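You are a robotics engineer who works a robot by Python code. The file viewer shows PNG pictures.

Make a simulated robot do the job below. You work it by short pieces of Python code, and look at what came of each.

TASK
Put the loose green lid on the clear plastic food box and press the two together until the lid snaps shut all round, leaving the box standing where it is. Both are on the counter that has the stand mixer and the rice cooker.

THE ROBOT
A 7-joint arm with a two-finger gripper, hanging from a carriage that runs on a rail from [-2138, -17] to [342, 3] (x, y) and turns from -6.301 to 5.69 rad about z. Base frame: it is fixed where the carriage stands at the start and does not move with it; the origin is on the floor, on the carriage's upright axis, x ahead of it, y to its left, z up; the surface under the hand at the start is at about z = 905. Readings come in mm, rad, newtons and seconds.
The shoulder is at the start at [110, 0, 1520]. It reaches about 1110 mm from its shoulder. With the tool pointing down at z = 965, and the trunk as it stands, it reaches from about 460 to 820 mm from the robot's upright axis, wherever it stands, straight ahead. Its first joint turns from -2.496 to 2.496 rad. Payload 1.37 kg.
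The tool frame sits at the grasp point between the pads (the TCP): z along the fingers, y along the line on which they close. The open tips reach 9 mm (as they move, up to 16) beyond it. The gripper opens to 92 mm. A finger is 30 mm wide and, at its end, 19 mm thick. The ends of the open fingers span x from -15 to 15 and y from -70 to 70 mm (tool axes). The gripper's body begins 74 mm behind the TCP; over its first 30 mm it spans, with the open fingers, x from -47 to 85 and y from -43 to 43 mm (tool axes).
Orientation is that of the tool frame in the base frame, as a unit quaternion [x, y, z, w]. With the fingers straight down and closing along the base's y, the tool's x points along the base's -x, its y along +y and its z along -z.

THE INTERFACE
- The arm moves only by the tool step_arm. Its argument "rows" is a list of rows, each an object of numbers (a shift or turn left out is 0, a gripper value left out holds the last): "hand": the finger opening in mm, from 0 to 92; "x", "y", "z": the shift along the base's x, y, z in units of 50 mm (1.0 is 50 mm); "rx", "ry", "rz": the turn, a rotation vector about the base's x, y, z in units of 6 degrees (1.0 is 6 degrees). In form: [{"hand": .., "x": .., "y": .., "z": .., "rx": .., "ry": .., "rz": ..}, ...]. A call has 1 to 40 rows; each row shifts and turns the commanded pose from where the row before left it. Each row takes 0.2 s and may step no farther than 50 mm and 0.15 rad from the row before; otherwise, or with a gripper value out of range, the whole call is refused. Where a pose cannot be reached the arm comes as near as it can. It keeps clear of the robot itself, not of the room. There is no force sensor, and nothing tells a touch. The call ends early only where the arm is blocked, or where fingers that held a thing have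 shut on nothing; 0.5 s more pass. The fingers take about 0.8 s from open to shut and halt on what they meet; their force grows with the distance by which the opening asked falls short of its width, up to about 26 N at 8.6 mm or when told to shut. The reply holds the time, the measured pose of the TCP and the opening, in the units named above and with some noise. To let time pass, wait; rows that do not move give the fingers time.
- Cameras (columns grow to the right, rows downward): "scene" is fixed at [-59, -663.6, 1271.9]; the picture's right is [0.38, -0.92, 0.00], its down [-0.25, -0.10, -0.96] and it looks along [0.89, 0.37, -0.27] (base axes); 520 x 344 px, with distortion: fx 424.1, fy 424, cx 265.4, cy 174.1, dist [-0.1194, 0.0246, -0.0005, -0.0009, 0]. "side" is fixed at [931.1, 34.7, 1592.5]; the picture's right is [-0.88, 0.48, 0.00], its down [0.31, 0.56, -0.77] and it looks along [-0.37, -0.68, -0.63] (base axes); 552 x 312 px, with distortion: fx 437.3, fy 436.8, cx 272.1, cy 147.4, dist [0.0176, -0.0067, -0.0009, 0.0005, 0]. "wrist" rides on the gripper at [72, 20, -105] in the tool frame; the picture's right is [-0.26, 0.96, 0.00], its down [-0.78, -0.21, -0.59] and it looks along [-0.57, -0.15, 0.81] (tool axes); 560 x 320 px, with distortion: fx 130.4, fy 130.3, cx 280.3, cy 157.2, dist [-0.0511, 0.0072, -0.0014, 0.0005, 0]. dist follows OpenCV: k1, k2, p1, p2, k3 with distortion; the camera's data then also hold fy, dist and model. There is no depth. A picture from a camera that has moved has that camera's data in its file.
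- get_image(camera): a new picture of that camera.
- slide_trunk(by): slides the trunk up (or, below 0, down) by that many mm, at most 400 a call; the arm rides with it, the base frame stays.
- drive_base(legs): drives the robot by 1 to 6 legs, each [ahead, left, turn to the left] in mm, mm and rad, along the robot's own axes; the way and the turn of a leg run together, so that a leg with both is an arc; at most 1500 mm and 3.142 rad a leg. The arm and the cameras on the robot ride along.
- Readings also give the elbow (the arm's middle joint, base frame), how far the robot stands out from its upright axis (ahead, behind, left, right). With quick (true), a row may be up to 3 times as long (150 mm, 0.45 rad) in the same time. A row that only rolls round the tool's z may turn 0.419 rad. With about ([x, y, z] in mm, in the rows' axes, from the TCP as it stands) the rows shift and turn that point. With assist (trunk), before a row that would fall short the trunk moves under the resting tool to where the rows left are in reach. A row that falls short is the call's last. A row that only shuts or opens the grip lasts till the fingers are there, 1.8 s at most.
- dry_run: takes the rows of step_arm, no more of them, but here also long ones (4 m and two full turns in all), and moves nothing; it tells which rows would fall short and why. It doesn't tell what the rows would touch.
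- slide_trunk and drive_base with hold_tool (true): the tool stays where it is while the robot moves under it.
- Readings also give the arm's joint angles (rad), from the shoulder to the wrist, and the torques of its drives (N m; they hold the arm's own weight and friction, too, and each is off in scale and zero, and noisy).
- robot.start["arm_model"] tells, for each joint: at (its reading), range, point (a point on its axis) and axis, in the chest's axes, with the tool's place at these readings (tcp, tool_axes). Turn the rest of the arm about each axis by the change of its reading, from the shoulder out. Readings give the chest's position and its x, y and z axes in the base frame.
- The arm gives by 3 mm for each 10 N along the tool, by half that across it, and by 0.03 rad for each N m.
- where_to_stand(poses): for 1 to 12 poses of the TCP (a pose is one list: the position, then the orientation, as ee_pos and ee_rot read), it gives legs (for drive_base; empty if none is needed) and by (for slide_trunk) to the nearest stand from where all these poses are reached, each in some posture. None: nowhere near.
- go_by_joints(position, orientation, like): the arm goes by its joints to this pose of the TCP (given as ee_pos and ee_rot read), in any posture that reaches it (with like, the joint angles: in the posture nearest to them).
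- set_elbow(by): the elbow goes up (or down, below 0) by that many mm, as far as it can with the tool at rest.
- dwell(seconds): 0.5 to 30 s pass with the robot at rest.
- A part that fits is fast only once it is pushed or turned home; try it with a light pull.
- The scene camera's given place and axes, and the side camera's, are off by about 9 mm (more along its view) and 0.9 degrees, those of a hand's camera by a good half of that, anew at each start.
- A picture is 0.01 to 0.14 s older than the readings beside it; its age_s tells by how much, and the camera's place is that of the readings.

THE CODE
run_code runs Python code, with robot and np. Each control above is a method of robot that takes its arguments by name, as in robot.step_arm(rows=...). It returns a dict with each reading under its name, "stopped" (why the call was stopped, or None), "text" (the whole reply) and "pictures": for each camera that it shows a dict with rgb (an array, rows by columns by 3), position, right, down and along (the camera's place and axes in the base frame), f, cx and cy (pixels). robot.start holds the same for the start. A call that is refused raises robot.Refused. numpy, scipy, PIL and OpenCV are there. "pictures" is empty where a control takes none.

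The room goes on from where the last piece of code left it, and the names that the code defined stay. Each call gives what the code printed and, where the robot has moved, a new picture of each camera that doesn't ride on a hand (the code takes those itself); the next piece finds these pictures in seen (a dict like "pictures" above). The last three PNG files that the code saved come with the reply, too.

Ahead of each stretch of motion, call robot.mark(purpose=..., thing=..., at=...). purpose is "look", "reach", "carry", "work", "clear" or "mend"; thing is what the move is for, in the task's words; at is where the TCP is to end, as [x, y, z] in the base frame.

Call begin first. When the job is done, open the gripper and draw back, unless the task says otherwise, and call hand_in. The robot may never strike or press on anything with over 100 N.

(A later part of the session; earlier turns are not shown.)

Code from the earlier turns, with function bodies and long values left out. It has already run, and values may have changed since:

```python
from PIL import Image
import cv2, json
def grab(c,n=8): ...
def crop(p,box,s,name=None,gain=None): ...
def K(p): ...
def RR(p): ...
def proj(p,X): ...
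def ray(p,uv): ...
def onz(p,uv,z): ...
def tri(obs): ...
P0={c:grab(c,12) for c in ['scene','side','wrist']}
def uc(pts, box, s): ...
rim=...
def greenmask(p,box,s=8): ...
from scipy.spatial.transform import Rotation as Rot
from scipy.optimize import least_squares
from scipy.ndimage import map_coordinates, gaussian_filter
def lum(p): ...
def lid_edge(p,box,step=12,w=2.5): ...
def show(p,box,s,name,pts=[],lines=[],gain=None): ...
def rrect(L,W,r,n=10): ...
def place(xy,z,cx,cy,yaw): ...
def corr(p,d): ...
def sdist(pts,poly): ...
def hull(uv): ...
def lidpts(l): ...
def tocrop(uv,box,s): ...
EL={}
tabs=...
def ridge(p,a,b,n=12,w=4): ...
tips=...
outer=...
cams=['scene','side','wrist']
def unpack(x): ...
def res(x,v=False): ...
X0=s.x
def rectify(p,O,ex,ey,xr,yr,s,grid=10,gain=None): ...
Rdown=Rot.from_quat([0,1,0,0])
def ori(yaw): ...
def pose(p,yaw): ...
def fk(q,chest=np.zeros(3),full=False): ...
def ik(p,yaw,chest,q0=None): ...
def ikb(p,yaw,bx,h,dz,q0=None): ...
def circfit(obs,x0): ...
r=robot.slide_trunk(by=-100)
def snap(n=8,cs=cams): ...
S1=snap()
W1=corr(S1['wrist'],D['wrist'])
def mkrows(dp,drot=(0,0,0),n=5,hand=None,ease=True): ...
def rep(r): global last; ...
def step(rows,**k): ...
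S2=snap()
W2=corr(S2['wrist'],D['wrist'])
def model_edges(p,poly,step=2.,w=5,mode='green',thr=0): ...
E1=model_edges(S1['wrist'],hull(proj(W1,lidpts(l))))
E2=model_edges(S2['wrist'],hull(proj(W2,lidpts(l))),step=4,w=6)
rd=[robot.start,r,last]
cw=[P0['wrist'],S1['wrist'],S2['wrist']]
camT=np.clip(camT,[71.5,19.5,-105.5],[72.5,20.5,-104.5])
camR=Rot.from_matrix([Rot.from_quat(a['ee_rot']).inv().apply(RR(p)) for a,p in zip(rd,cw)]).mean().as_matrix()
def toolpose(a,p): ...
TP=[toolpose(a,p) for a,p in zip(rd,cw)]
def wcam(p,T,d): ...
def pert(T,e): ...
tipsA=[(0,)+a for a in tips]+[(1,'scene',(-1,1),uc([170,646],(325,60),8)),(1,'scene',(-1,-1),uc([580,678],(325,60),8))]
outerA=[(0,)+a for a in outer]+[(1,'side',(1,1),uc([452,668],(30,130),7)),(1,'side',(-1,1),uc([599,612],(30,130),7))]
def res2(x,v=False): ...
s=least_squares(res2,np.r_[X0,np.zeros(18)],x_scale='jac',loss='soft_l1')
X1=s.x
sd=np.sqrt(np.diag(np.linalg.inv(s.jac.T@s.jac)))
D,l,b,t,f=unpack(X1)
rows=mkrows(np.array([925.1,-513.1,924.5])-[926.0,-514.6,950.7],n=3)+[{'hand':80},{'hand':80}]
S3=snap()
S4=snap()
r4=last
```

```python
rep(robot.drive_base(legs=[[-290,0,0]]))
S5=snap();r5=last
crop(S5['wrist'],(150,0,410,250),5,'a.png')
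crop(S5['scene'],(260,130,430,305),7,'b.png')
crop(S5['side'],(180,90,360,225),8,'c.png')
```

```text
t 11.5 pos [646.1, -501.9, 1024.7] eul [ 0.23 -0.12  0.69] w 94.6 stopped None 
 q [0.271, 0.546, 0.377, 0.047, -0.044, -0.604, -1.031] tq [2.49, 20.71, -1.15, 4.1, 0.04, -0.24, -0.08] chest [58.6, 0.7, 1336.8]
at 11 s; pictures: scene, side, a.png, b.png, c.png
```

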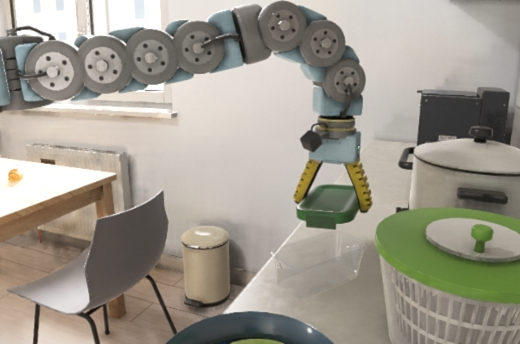

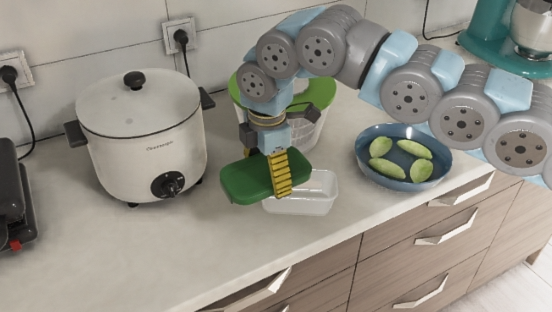

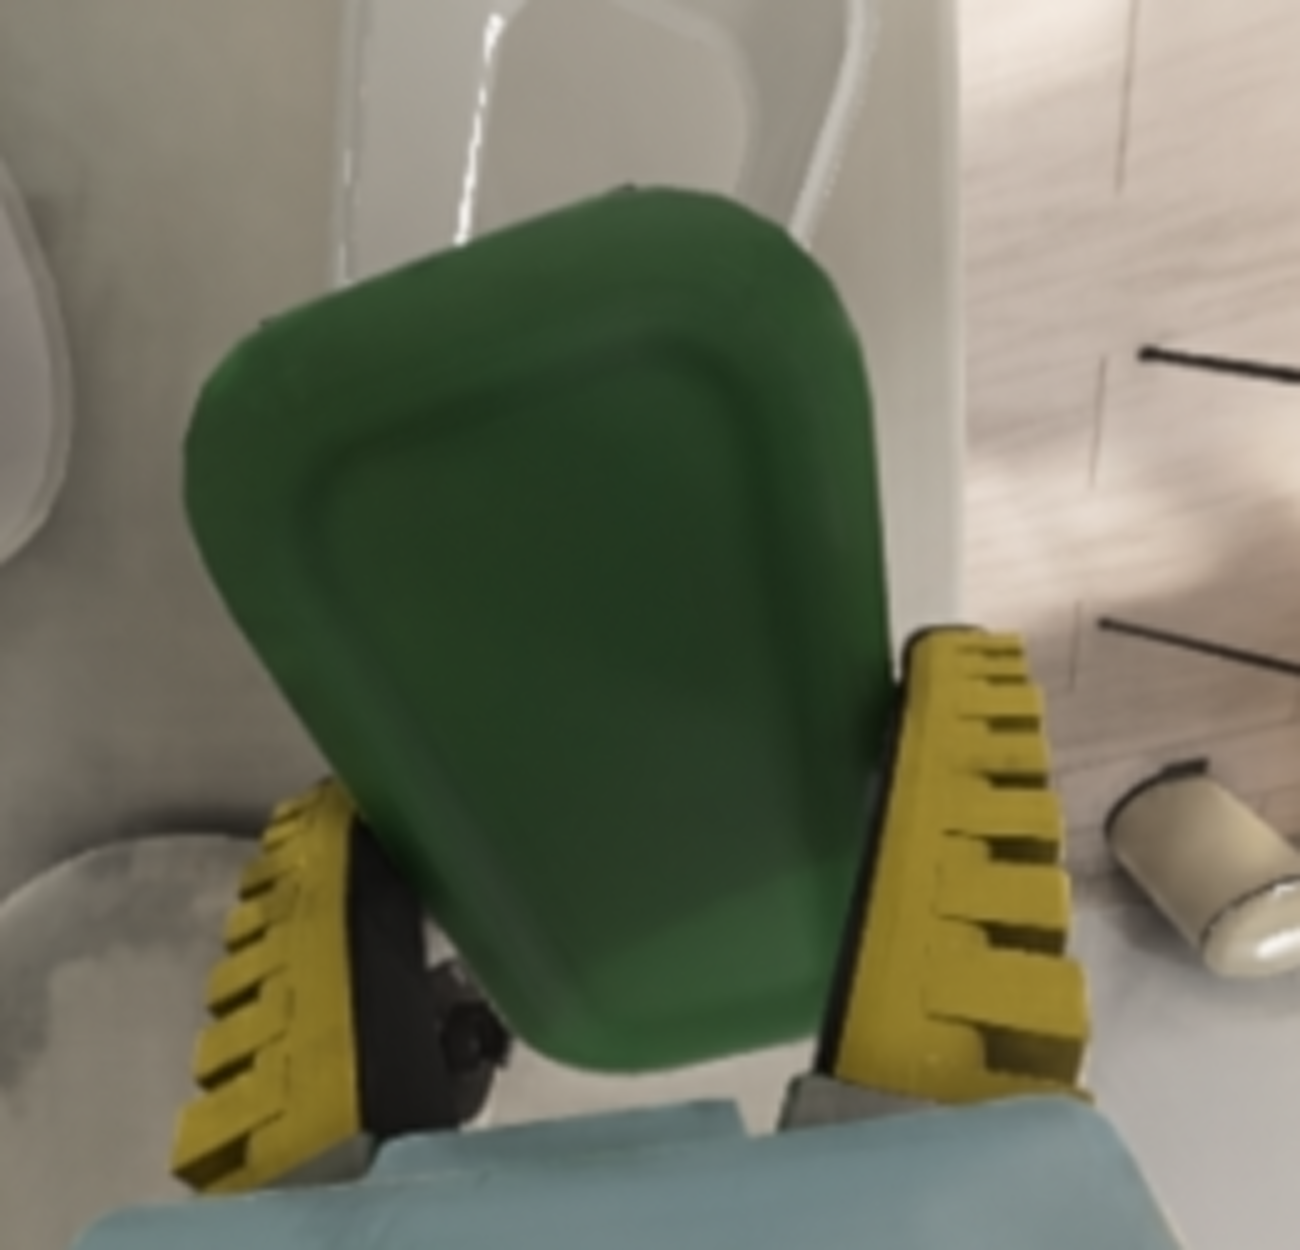

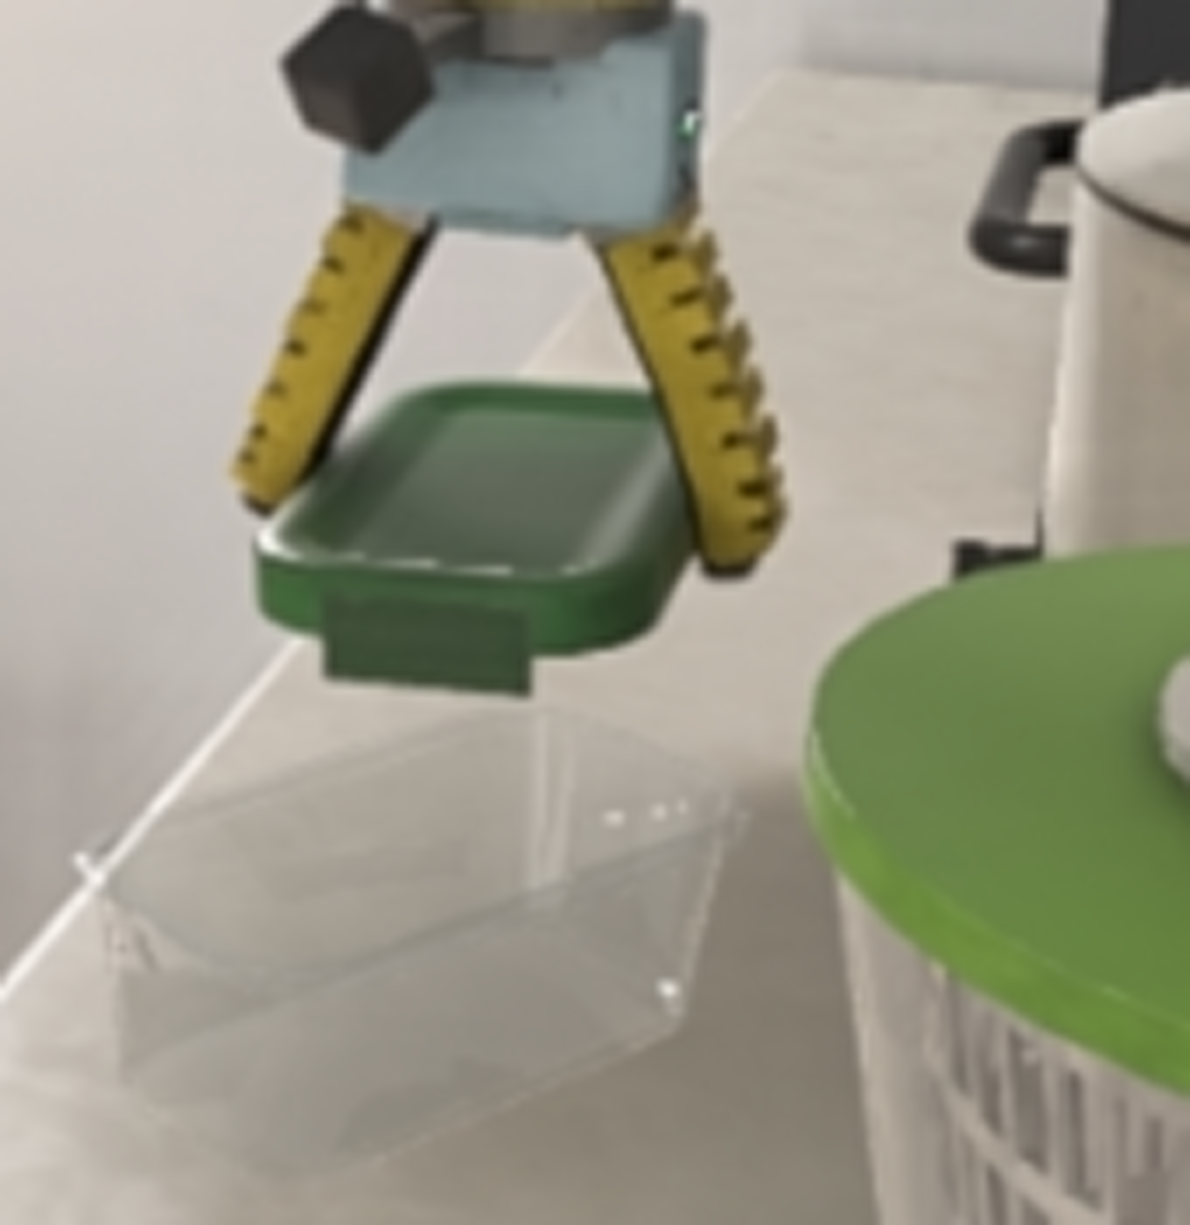

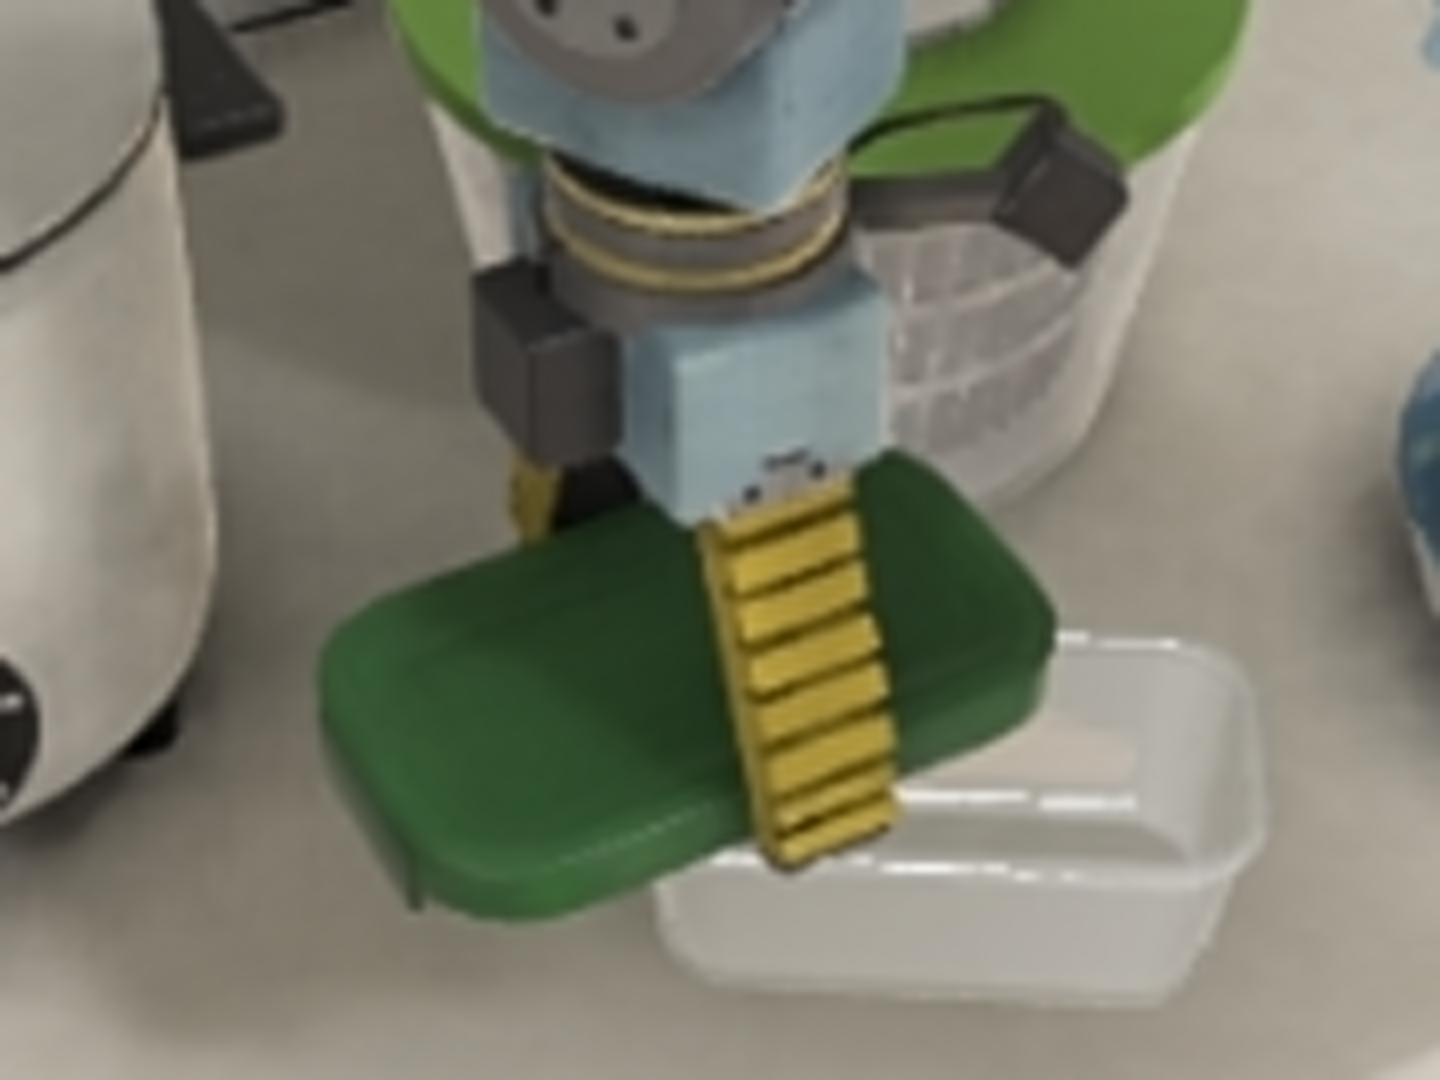

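```python
T4=toolpose(r4,S4['wrist']);T5=toolpose(r5,S5['wrist'])
def lidlocal(l): return lidpts([0,0,0,l[3],l[4],l[5],l[6]-l[7],0])
def lidT(T,g): # g: offset in 'level' axes (tool*Rdown^-1) and rotvec deg
    Rl=T[1]*Rdown.inv(); return T[0]+Rl.apply(g[:3]),Rl*Rot.from_rotvec(np.radians(g[3:]))
def ap(T,P): return T[0]+T[1].apply(P)
g=np.array([0,0,8,-2,0,0.])
C={c:corr(P0[c],D[c]) for c in cams}
W5=wcam(S5['wrist'],T5,D['wrist'])
EH={}
for k,S,T in [(3,S4,T4),(4,S5,T5)]:
    for c in cams:
        cam=wcam(S[c],T,D[c]) if c=='wrist' else corr(S[c],D[c])
        poly=hull(proj(cam,ap(lidT(T,g),lidlocal(l))))
        E=model_edges(S[c],poly,step=4 if c=='wrist' else 2,w=5 if c=='wrist' else 2.5,thr=8)
        # drop those near the tabs
        keep=np.ones(len(E),bool)
        for sx in(-1,1):
            tp=hull(proj(cam,ap(lidT(T,g),np.array([[sx*(l[3]/2+dx),sy*25.2,z] for dx in(-.5,1.2) for sy in(-1,1) for z in(-8,-26)]))))
            pr=sdist(tp,poly).max()
            if pr>-1: keep&=sdist(E,tp)>2.
        EH[k,c]=E[keep]
def boxpts(b,dzs=(0,2)): return np.vstack([place(rrect(*b[3:6]),b[6]-dz,*b[:3]) for dz in dzs])
show(W5,(200,0,345,70),10,'a.png',pts=EH[4,'wrist'],lines=[proj(W5,boxpts(b,(0,)))],gain=(90,200))
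cam=corr(S5['scene'],D['scene']);show(cam,(260,175,390,305),10,'b.png',pts=EH[4,'scene'],lines=[proj(cam,boxpts(b,(0,)))])
cam=corr(S5['side'],D['side']);_=show(cam,(210,135,350,225),11,'c.png',pts=EH[4,'side'],lines=[proj(cam,boxpts(b,(0,)))])
```

```text
at 11 s; pictures: a.png, b.png, c.png
```

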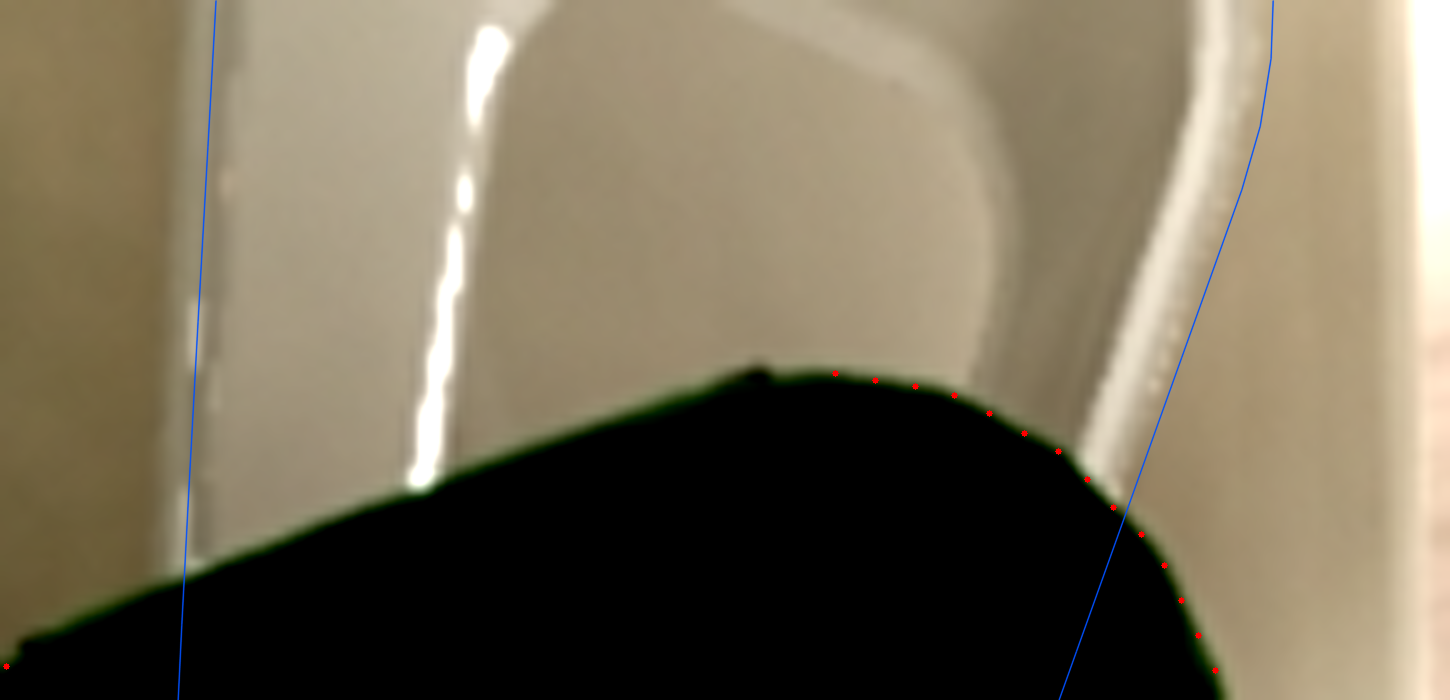

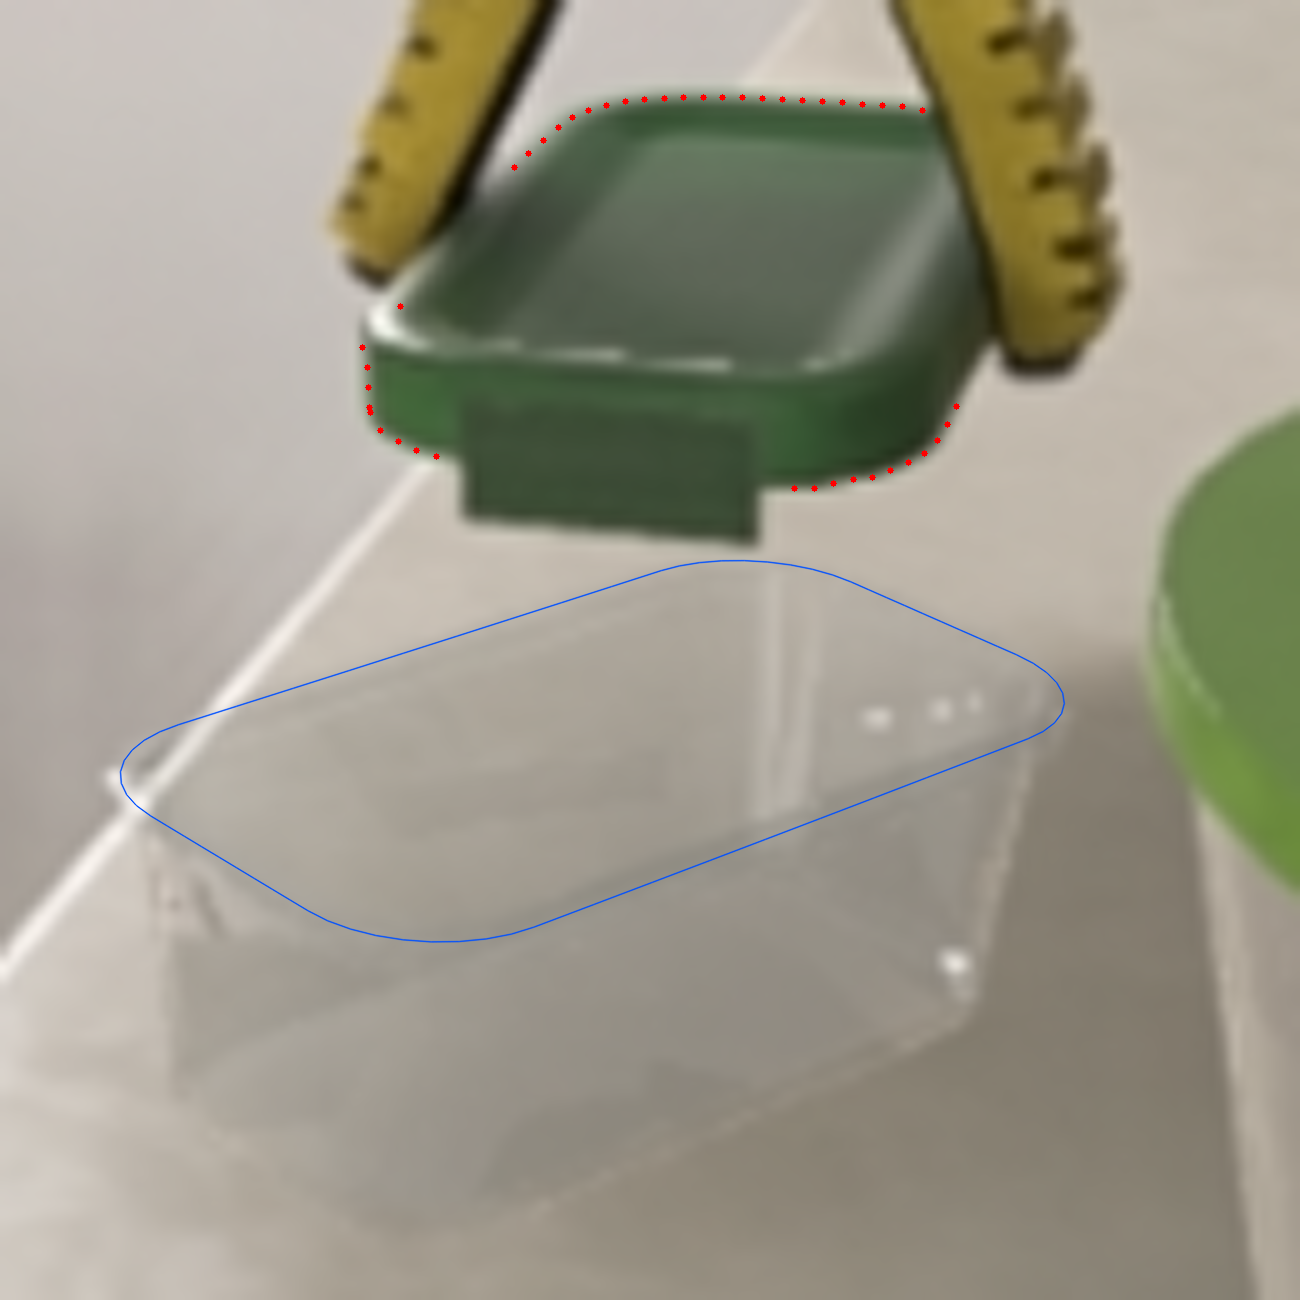

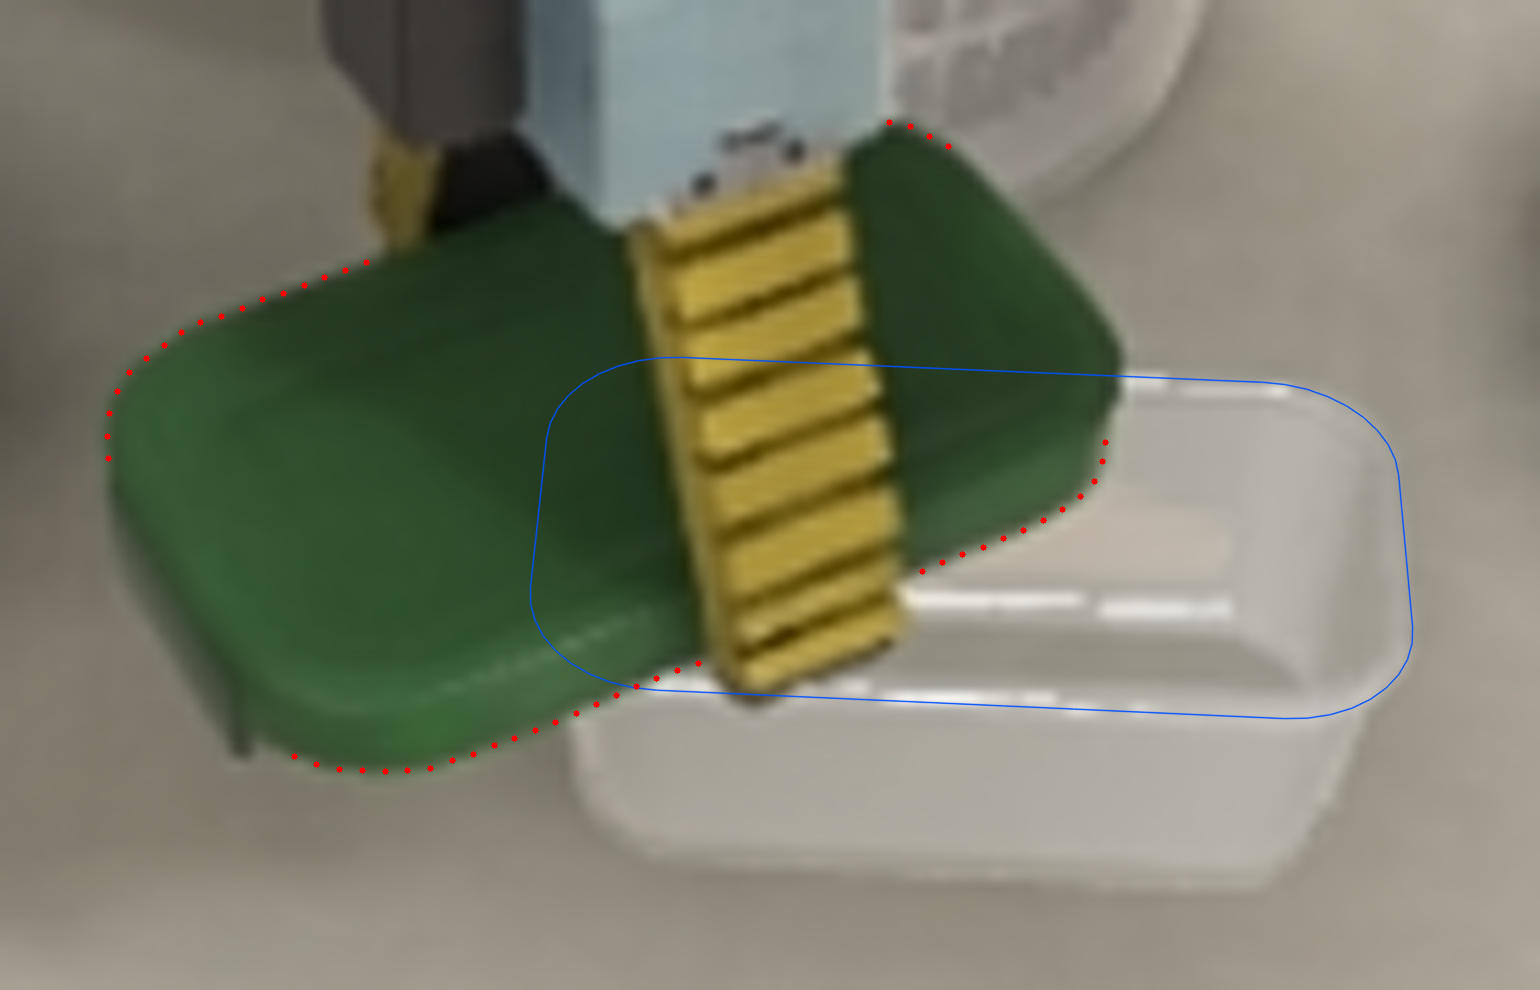

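```python
rim5=uc([(186,20),(178,150),(170,300),(163,450),(158,560),(1264,30),(1252,110),(1228,200),(1195,300),(1165,385),(1135,470)],(200,0),10)
rim['scene']=uc([(170,352),(350,295),(600,205),(820,138),(920,128),(1020,150),(1150,215),(1250,265),(1282,305)],(260,220),12)
tabH=[(4,'scene',(-1,1),uc([462,520],(260,175),10)),(4,'scene',(-1,-1),uc([760,546],(260,175),10)),(4,'side',(1,1),uc([232,759],(210,135),11)),(3,'scene',(-1,1),uc([275,858],(320,110),12)),(3,'scene',(-1,-1),uc([540,877],(320,110),12))]
TPs=TP+[T4,T5];cws=cw+[S4['wrist'],S5['wrist']]
def res3(x,v=False):
    D,l,b,t,f=unpack(x);g=x[40:46];e=x[46:].reshape(-1,6);T=[pert(a,k) for a,k in zip(TPs,e)]
    C={c:corr(P0[c],D[c]) for c in cams};Wc=[wcam(p,a,D['wrist']) for p,a in zip(cws,T)];C['wrist']=Wc[0];R={}
    R['prior']=np.r_[D['scene']/[5,5,8,.55,.55,.55],D['side']/[5,5,8,.55,.55,.55],D['wrist']/[3,3,4,.33,.33,.33],(t[2]-905)/2,(f[1]-9)/.7,(f[2]-70)/.7]
    R['e']=(e/[.4,.4,.4,.1,.1,.1]).ravel();LP=lidpts(l);LL=lidlocal(l);BP=boxpts(b)
    for c in cams:
        R['lid'+c]=sdist(EL[c],hull(proj(C[c],LP)))/.6
        R['box'+c]=sdist(rim[c],hull(proj(C[c],BP)))/.6
    R['box5']=sdist(rim5,hull(proj(Wc[4],BP)))/.6
    R['l1']=sdist(E1,hull(proj(Wc[1],LP)))/.7;R['l2']=sdist(E2,hull(proj(Wc[2],LP)))/.7
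    for (k,c),E in EH.items():
        R['h%d'%k+c]=sdist(E,hull(proj(Wc[k] if c=='wrist' else C[c],ap(lidT(T[k],g),LL))))/(1. if c=='wrist' else .5)
    R['tabH']=np.concatenate([proj(C[c],ap(lidT(T[k],g),[s[0]*(l[3]/2+t[0]),s[1]*t[1],t[2]-l[7]]))[0]-uv for k,c,s,uv in tabH])/.5
    R['tab']=np.concatenate([proj(C[c],place([s[0]*(l[3]/2+t[0]),s[1]*t[1]],t[2],*l[:3]))[0]-uv for c,s,uv in tabs])/.7
    R['tip']=np.concatenate([proj(C[c],T[i][0]+T[i][1].apply([-s[0]*15,s[1]*f[0],f[1]]))[0]-uv for i,c,s,uv in tipsA])/1.
    R['out']=np.concatenate([proj(C[c],T[i][0]+T[i][1].apply([-s[0]*15,s[1]*f[2],f[3]]))[0]-uv for i,c,s,uv in outerA])/1.
    if v: return R
    return np.concatenate(list(R.values()))
def solve(x0):
    s=least_squares(res3,x0,x_scale='jac',loss='soft_l1',max_nfev=15)
    sd=np.sqrt(np.diag(np.linalg.inv(s.jac.T@s.jac)))
    for a,b in zip(unpack(s.x),unpack(sd)):print(a,'\n   +-',b)
    print('yaws',np.degrees(s.x[[20,28]]),np.degrees(sd[[20,28]]),'g',s.x[40:46],sd[40:46],'\n',s.x[46:].reshape(-1,6))
    print({k:round(float(np.sqrt(np.mean(v**2))),2) for k,v in res3(s.x,True).items()})
    return s.x
X2=solve(np.r_[X1[:40],g,X1[40:],np.zeros(12)])
D,l,b,t,f=unpack(X2);g=X2[40:46]
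```

```text
{'scene': array([-0.25, -2.33, -0.09, -0.17,  0.14,  0.03]), 'side': array([-6.09,  1.06,  6.11, -0.36,  0.59, -0.65]), 'wrist': array([ 2.14, -1.39,  4.14,  0.4 ,  0.13,  0.02])} 
   +- {'scene': array([1.6 , 1.91, 2.88, 0.13, 0.11, 0.19]), 'side': array([2.96, 2.91, 1.86, 0.2 , 0.21, 0.11]), 'wrist': array([0.76, 0.74, 1.02, 0.14, 0.14, 0.17])}
[ 924.31 -512.86    0.01  168.09   96.4    28.68  915.14  931.06] 
   +- [0.91 0.73 0.   0.53 0.34 0.32 1.13 1.19]
[ 573.21 -501.26   -0.55  160.06   89.82   26.07  964.71] 
   +- [0.83 0.84 0.01 0.96 0.5  1.32 1.14]
[  1.15  24.73 905.78] 
   +- [0.68 0.41 1.18]
[58.44  8.98 70.01 -3.86] 
   +- [0.74 0.66 0.52 1.19]
yaws [  0.57 -31.66] [0.18 0.45] g [ 0.27  0.16  6.88 -3.34  0.28  0.3 ] [0.66 0.63 1.08 0.27 0.15 0.19] 
 [[-0.12 -0.15  0.09  0.01  0.    0.06]
 [-0.13 -0.3   0.23 -0.01 -0.02  0.04]
 [-1.43 -0.07 -0.34  0.    0.05  0.01]
 [ 0.84  0.55  0.34  0.01 -0.02 -0.02]
 [ 0.31  0.15 -0.49  0.01  0.   -0.06]]
{'prior': 0.66, 'e': 0.92, 'lidscene': 0.26, 'boxscene': 0.79, 'lidside': 0.36, 'boxside': 0.46, 'lidwrist': 0.57, 'boxwrist': 0.8, 'box5': 0.34, 'l1': 0.22, 'l2': 0.33, 'h3scene': 0.71, 'h3side': 0.23, 'h3wrist': 0.21, 'h4scene': 0.48, 'h4side': 0.31, 'h4wrist': 0.23, 'tabH': 0.32, 'tab': 0.49, 'tip': 0.68, 'out': 0.48}
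at 11 s; pictures: none, as the robot has not moved
```

```python
def toolfor(c,yaw,g):
    Rl=Rot.from_euler('z',yaw)*Rot.from_rotvec(np.radians(g[3:])).inv()
    return np.array(c)-Rl.apply(g[:3]),Rl*Rdown
Tn=pert(T5,X2[46:].reshape(-1,6)[4])
Tt=toolfor([b[0],b[1],995],b[2],g)
dp=Tt[0]-Tn[0];dr=np.degrees((Tt[1]*Tn[1].inv()).as_rotvec());print(Tt[0],dp,dr)
rows=mkrows(dp,dr,n=8)
t_=robot.dry_run(rows=rows+[{'z':-.9}])['text'];print(t_);assert 'every row' in t_
step(rows)
S6=snap();r6=last;T6=toolpose(r6,S6['wrist'])
crop(S6['wrist'],(150,0,410,250),5,'a.png')
crop(S6['scene'],(255,195,385,305),11,'b.png')
crop(S6['side'],(240,135,360,225),12,'c.png')
```

```text
[ 573.14 -500.93  988.12] [-73.04   0.82 -36.48] [  3.01  -1.02 -32.59]
every row is in reach
t 13.5 pos [572.4, -501.3, 985.4] eul [  3.15  -0.18 -31.69] w 94.6 stopped None 
 q [0.073, 0.562, 0.576, 0.005, -0.059, -0.557, -0.658] tq [1.13, 14.2, -2.28, 3.58, 0.0, -0.18, 0.02] chest [58.3, -0.1, 1339.3]
at 13 s; pictures: scene, side, a.png, b.png, c.png
```

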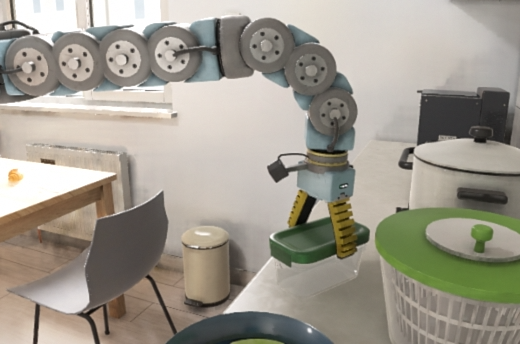

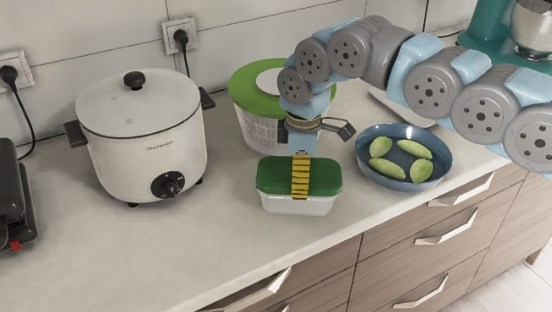

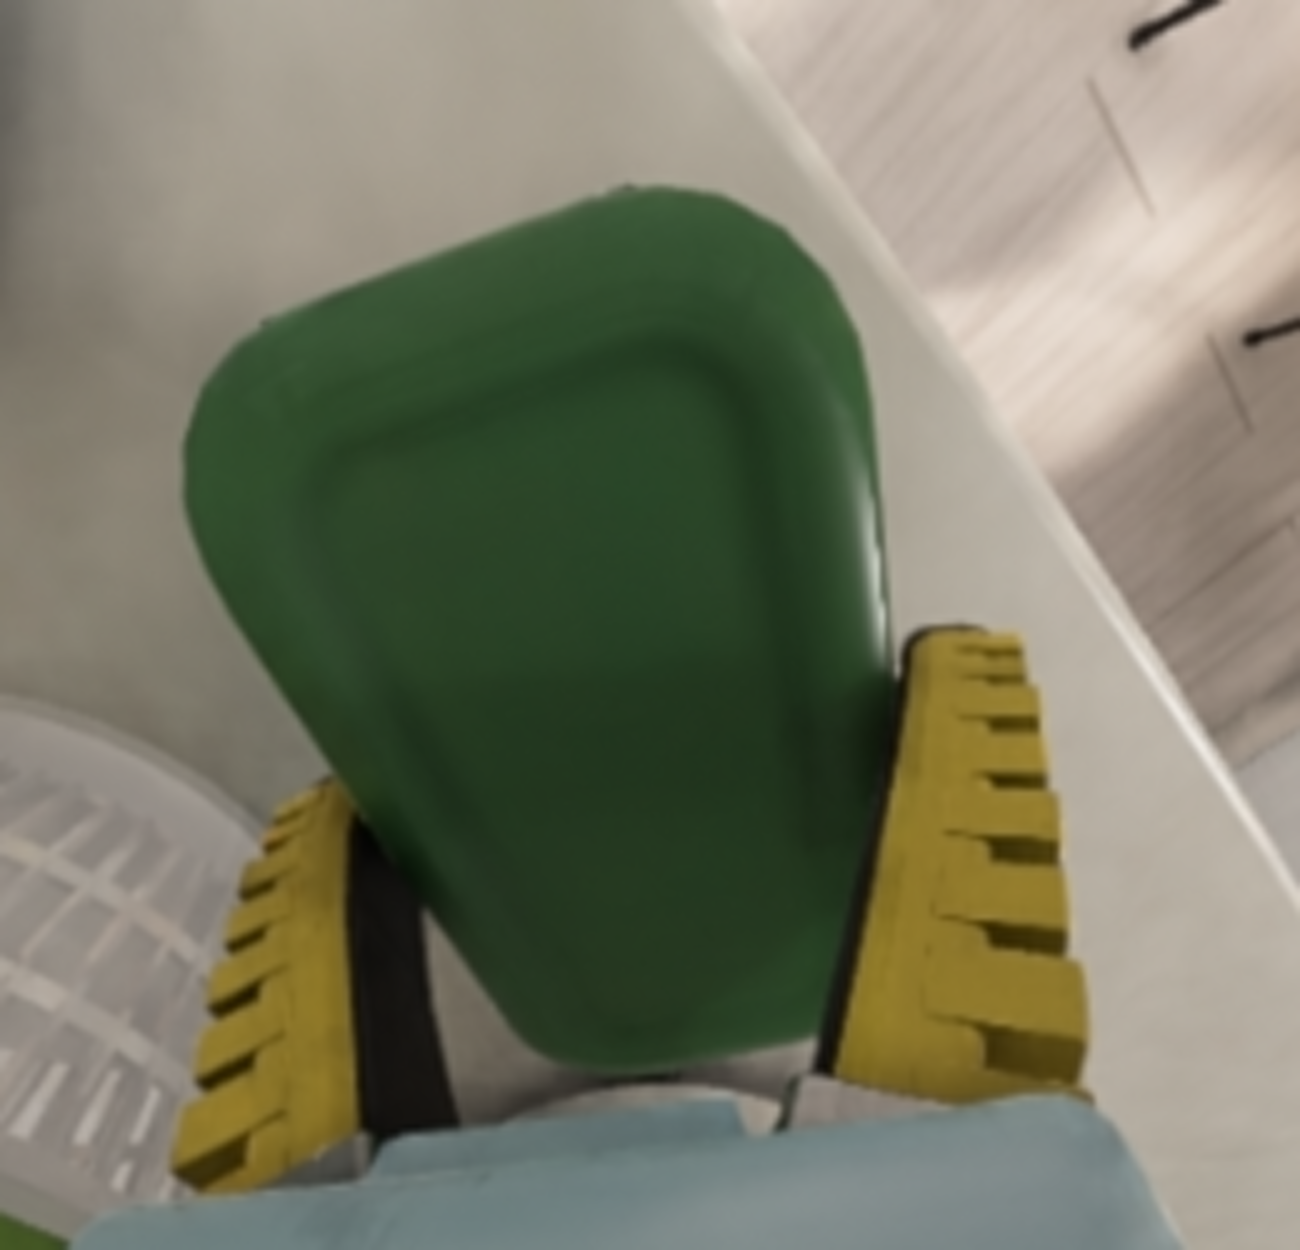

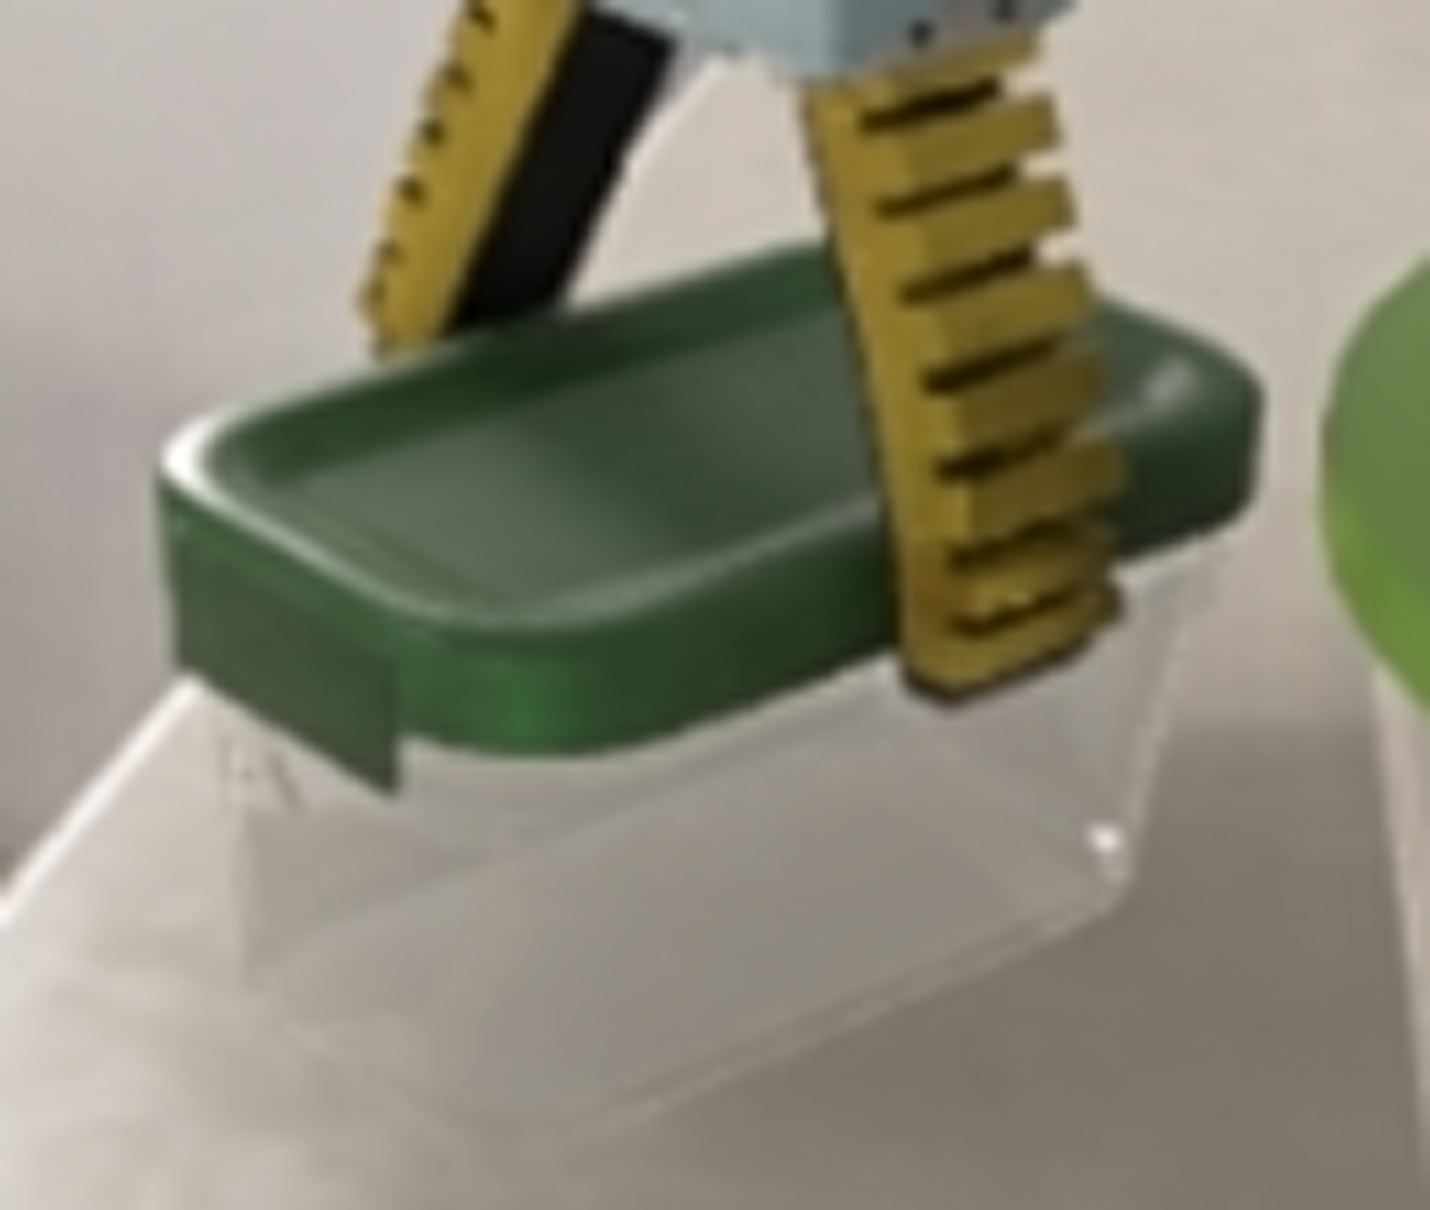

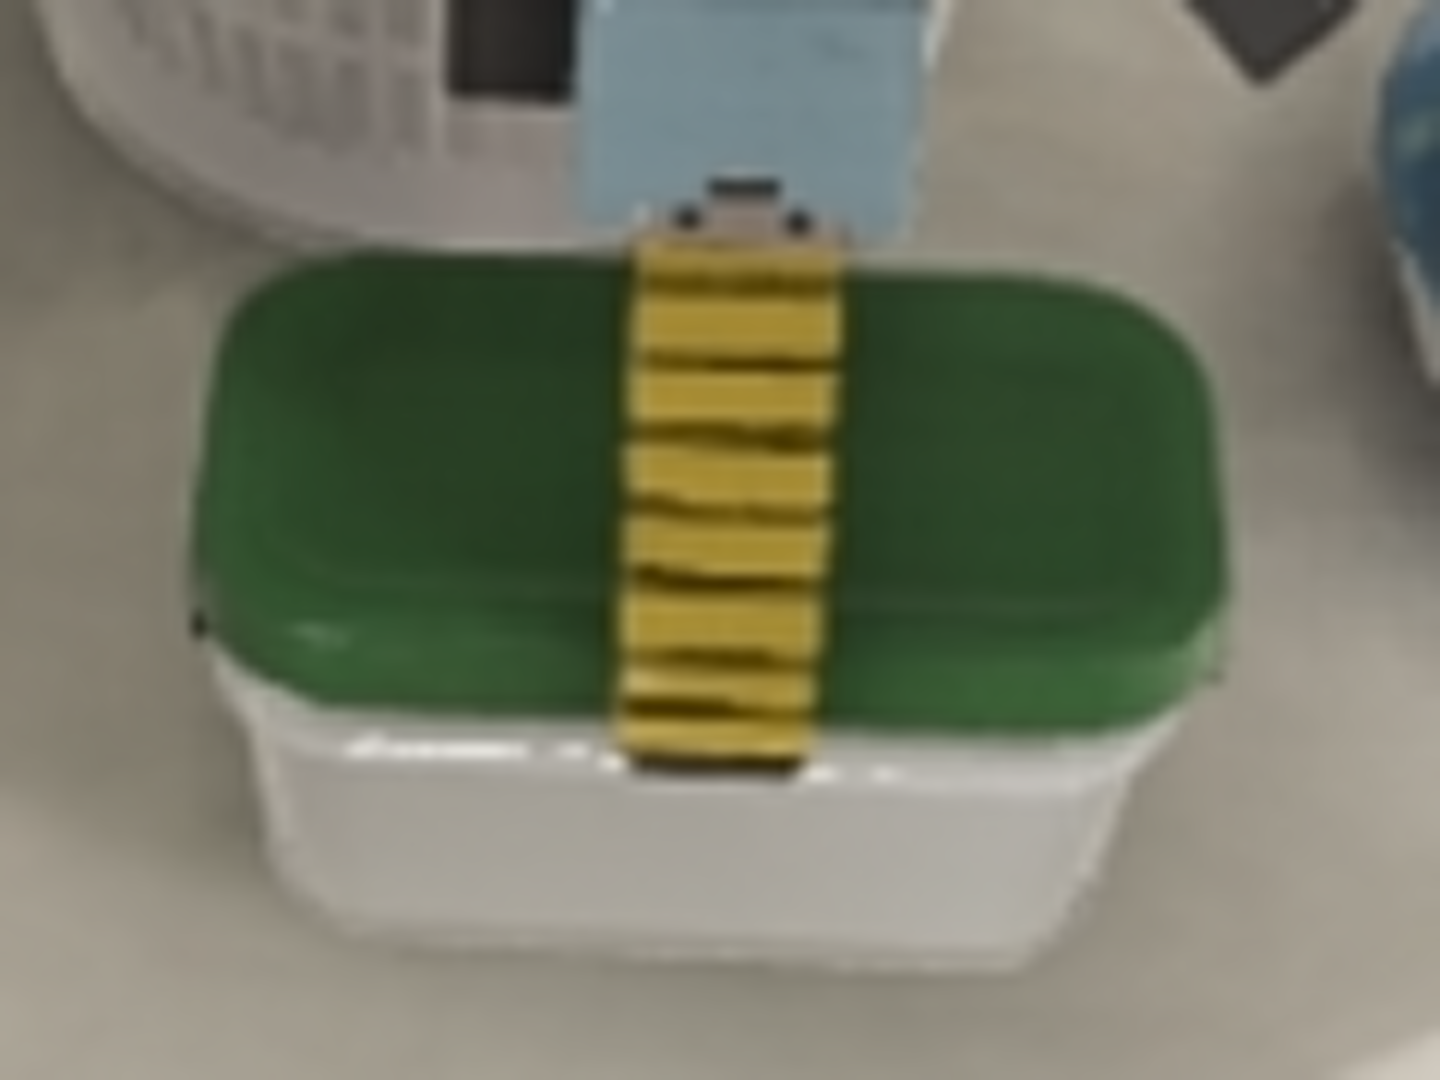

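```python
def addsnap(k,S,T):
    for c in cams:
        cam=wcam(S[c],T,D[c]) if c=='wrist' else corr(S[c],D[c])
        poly=hull(proj(cam,ap(lidT(T,g),lidlocal(l))))
        E=model_edges(S[c],poly,step=4 if c=='wrist' else 2,w=5 if c=='wrist' else 2.5,thr=8)
        keep=np.ones(len(E),bool)
        for sx in(-1,1):
            tp=hull(proj(cam,ap(lidT(T,g),np.array([[sx*(l[3]/2+dx),sy*25.2,z] for dx in(-.5,1.2) for sy in(-1,1) for z in(-8,-26)]))))
            if sdist(tp,poly).max()>-1: keep&=sdist(E,tp)>(2. if c!='side' else .8)
        EH[k,c]=E[keep]
addsnap(5,S6,T6);TPs=TPs[:5]+[T6];cws=cws[:5]+[S6['wrist']]
tabH+= [(5,'scene',(-1,1),uc([174,668],(255,195),11)),(5,'scene',(-1,-1),uc([394,802],(255,195),11)),(5,'side',(1,1),uc([190,640],(240,135),12)),(5,'side',(-1,1),uc([1224,684],(240,135),12))]
X3=solve(np.r_[X2,np.zeros(6)])
D,l,b,t,f=unpack(X3);g=X3[40:46]
Tn=pert(T6,X3[46:].reshape(-1,6)[5]);Ln=lidT(Tn,g);print('lid now',Ln[0],Ln[1].as_euler('xyz',degrees=True))
C={c:corr(P0[c],D[c]) for c in cams};C['wrist']=wcam(P0['wrist'],pert(TP[0],X3[46:52]),D['wrist'])
def sharp(cam,yaw,z,vr,ur=(-48,48)):
    u=np.arange(*ur,.5);v=np.arange(*vr,.25);U,V=np.meshgrid(u,v)
    uv=proj(cam,place(np.c_[U.ravel(),V.ravel()],z,b[0],b[1],yaw))
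    I=map_coordinates(lum(cam),[uv[:,1],uv[:,0]],order=3).reshape(U.shape).mean(1)
    return np.sum(np.diff(I)**2)
ys=np.arange(-34,-29.5,.15)
for nm,c,z,vr in [('near rim','side',964,(36,52)),('far rim','side',964,(-52,-38)),('bottom far','side',908,(-42,-24)),('bottom near','side',908,(25,48)),('rim+','wrist',964,(38,52)),('rim-','wrist',964,(-54,-41)),('bot-','wrist',908,(-38,-24)),('bot+','wrist',908,(24,38)),('far','scene',964,(32,55)),('near','scene',964,(-58,-34))]:
    sc=[sharp(C[c],np.radians(y),z,vr,(-30,48) if nm=='far' else (-48,48)) for y in ys];print(nm,c,round(ys[np.argmax(sc)],2))
ex=[np.cos(b[2]),np.sin(b[2]),0];ey=[np.sin(b[2]),-np.cos(b[2]),0]
for c,n in zip(cams,'abc'):
    Image.fromarray(rectify(C[c],[b[0],b[1],b[6]-.7],ex,ey,(-100,100),(-65,65),7,gain=(115,220))).save(n+'.png')
```

```text
{'scene': array([-0.5 , -2.21, -0.65, -0.15,  0.16,  0.11]), 'side': array([-4.41, -0.06,  6.91, -0.47,  0.45, -0.61]), 'wrist': array([ 2.11, -1.45,  4.29,  0.34,  0.15,  0.01])} 
   +- {'scene': array([1.43, 1.6 , 2.25, 0.11, 0.1 , 0.16]), 'side': array([2.43, 2.63, 1.6 , 0.18, 0.17, 0.09]), 'wrist': array([0.71, 0.72, 0.96, 0.13, 0.14, 0.16])}
[ 924.74 -512.93    0.01  168.23   96.58   28.82  915.24  930.75] 
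   +- [0.83 0.68 0.   0.48 0.32 0.3  1.09 1.13]
[ 573.7  -501.23   -0.55  160.     89.84   25.96  964.36] 
   +- [0.73 0.74 0.01 0.93 0.49 1.3  1.1 ]
[  1.16  24.9  905.86] 
   +- [0.47 0.37 1.13]
[58.36  8.99 70.02 -3.8 ] 
   +- [0.76 0.66 0.52 1.18]
yaws [  0.55 -31.66] [0.17 0.45] g [ 0.35  0.23  6.66 -3.51  0.08  0.47] [0.59 0.58 1.03 0.21 0.12 0.15] 
 [[-0.07 -0.15  0.01  0.01  0.02  0.05]
 [-0.11 -0.29  0.25 -0.   -0.02  0.03]
 [-1.22 -0.05 -0.41  0.    0.07  0.01]
 [ 0.83  0.41  0.28  0.03 -0.02 -0.03]
 [ 0.48  0.22 -0.64  0.03  0.01 -0.09]
 [-0.14 -0.03  0.15 -0.06 -0.01  0.05]]
{'prior': 0.61, 'e': 0.83, 'lidscene': 0.27, 'boxscene': 0.76, 'lidside': 0.38, 'boxside': 0.49, 'lidwrist': 0.58, 'boxwrist': 0.78, 'box5': 0.35, 'l1': 0.21, 'l2': 0.35, 'h3scene': 0.74, 'h3side': 0.23, 'h3wrist': 0.19, 'h4scene': 0.45, 'h4side': 0.34, 'h4wrist': 0.21, 'h5scene': 0.45, 'h5side': 0.78, 'h5wrist': 0.58, 'tabH': 0.4, 'tab': 0.48, 'tip': 0.76, 'out': 0.52}
lid now [ 572.06 -501.84  992.52] [ -0.39  -0.17 -31.23]
near rim side -32.35
far rim side -31.15
bottom far side -31.9
bottom near side -31.9
rim+ wrist -31.75
rim- wrist -32.65
bot- wrist -31.6
bot+ wrist -31.45
far scene -32.05
near scene -31.9
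at 13 s; pictures: a.png, b.png, c.png
```

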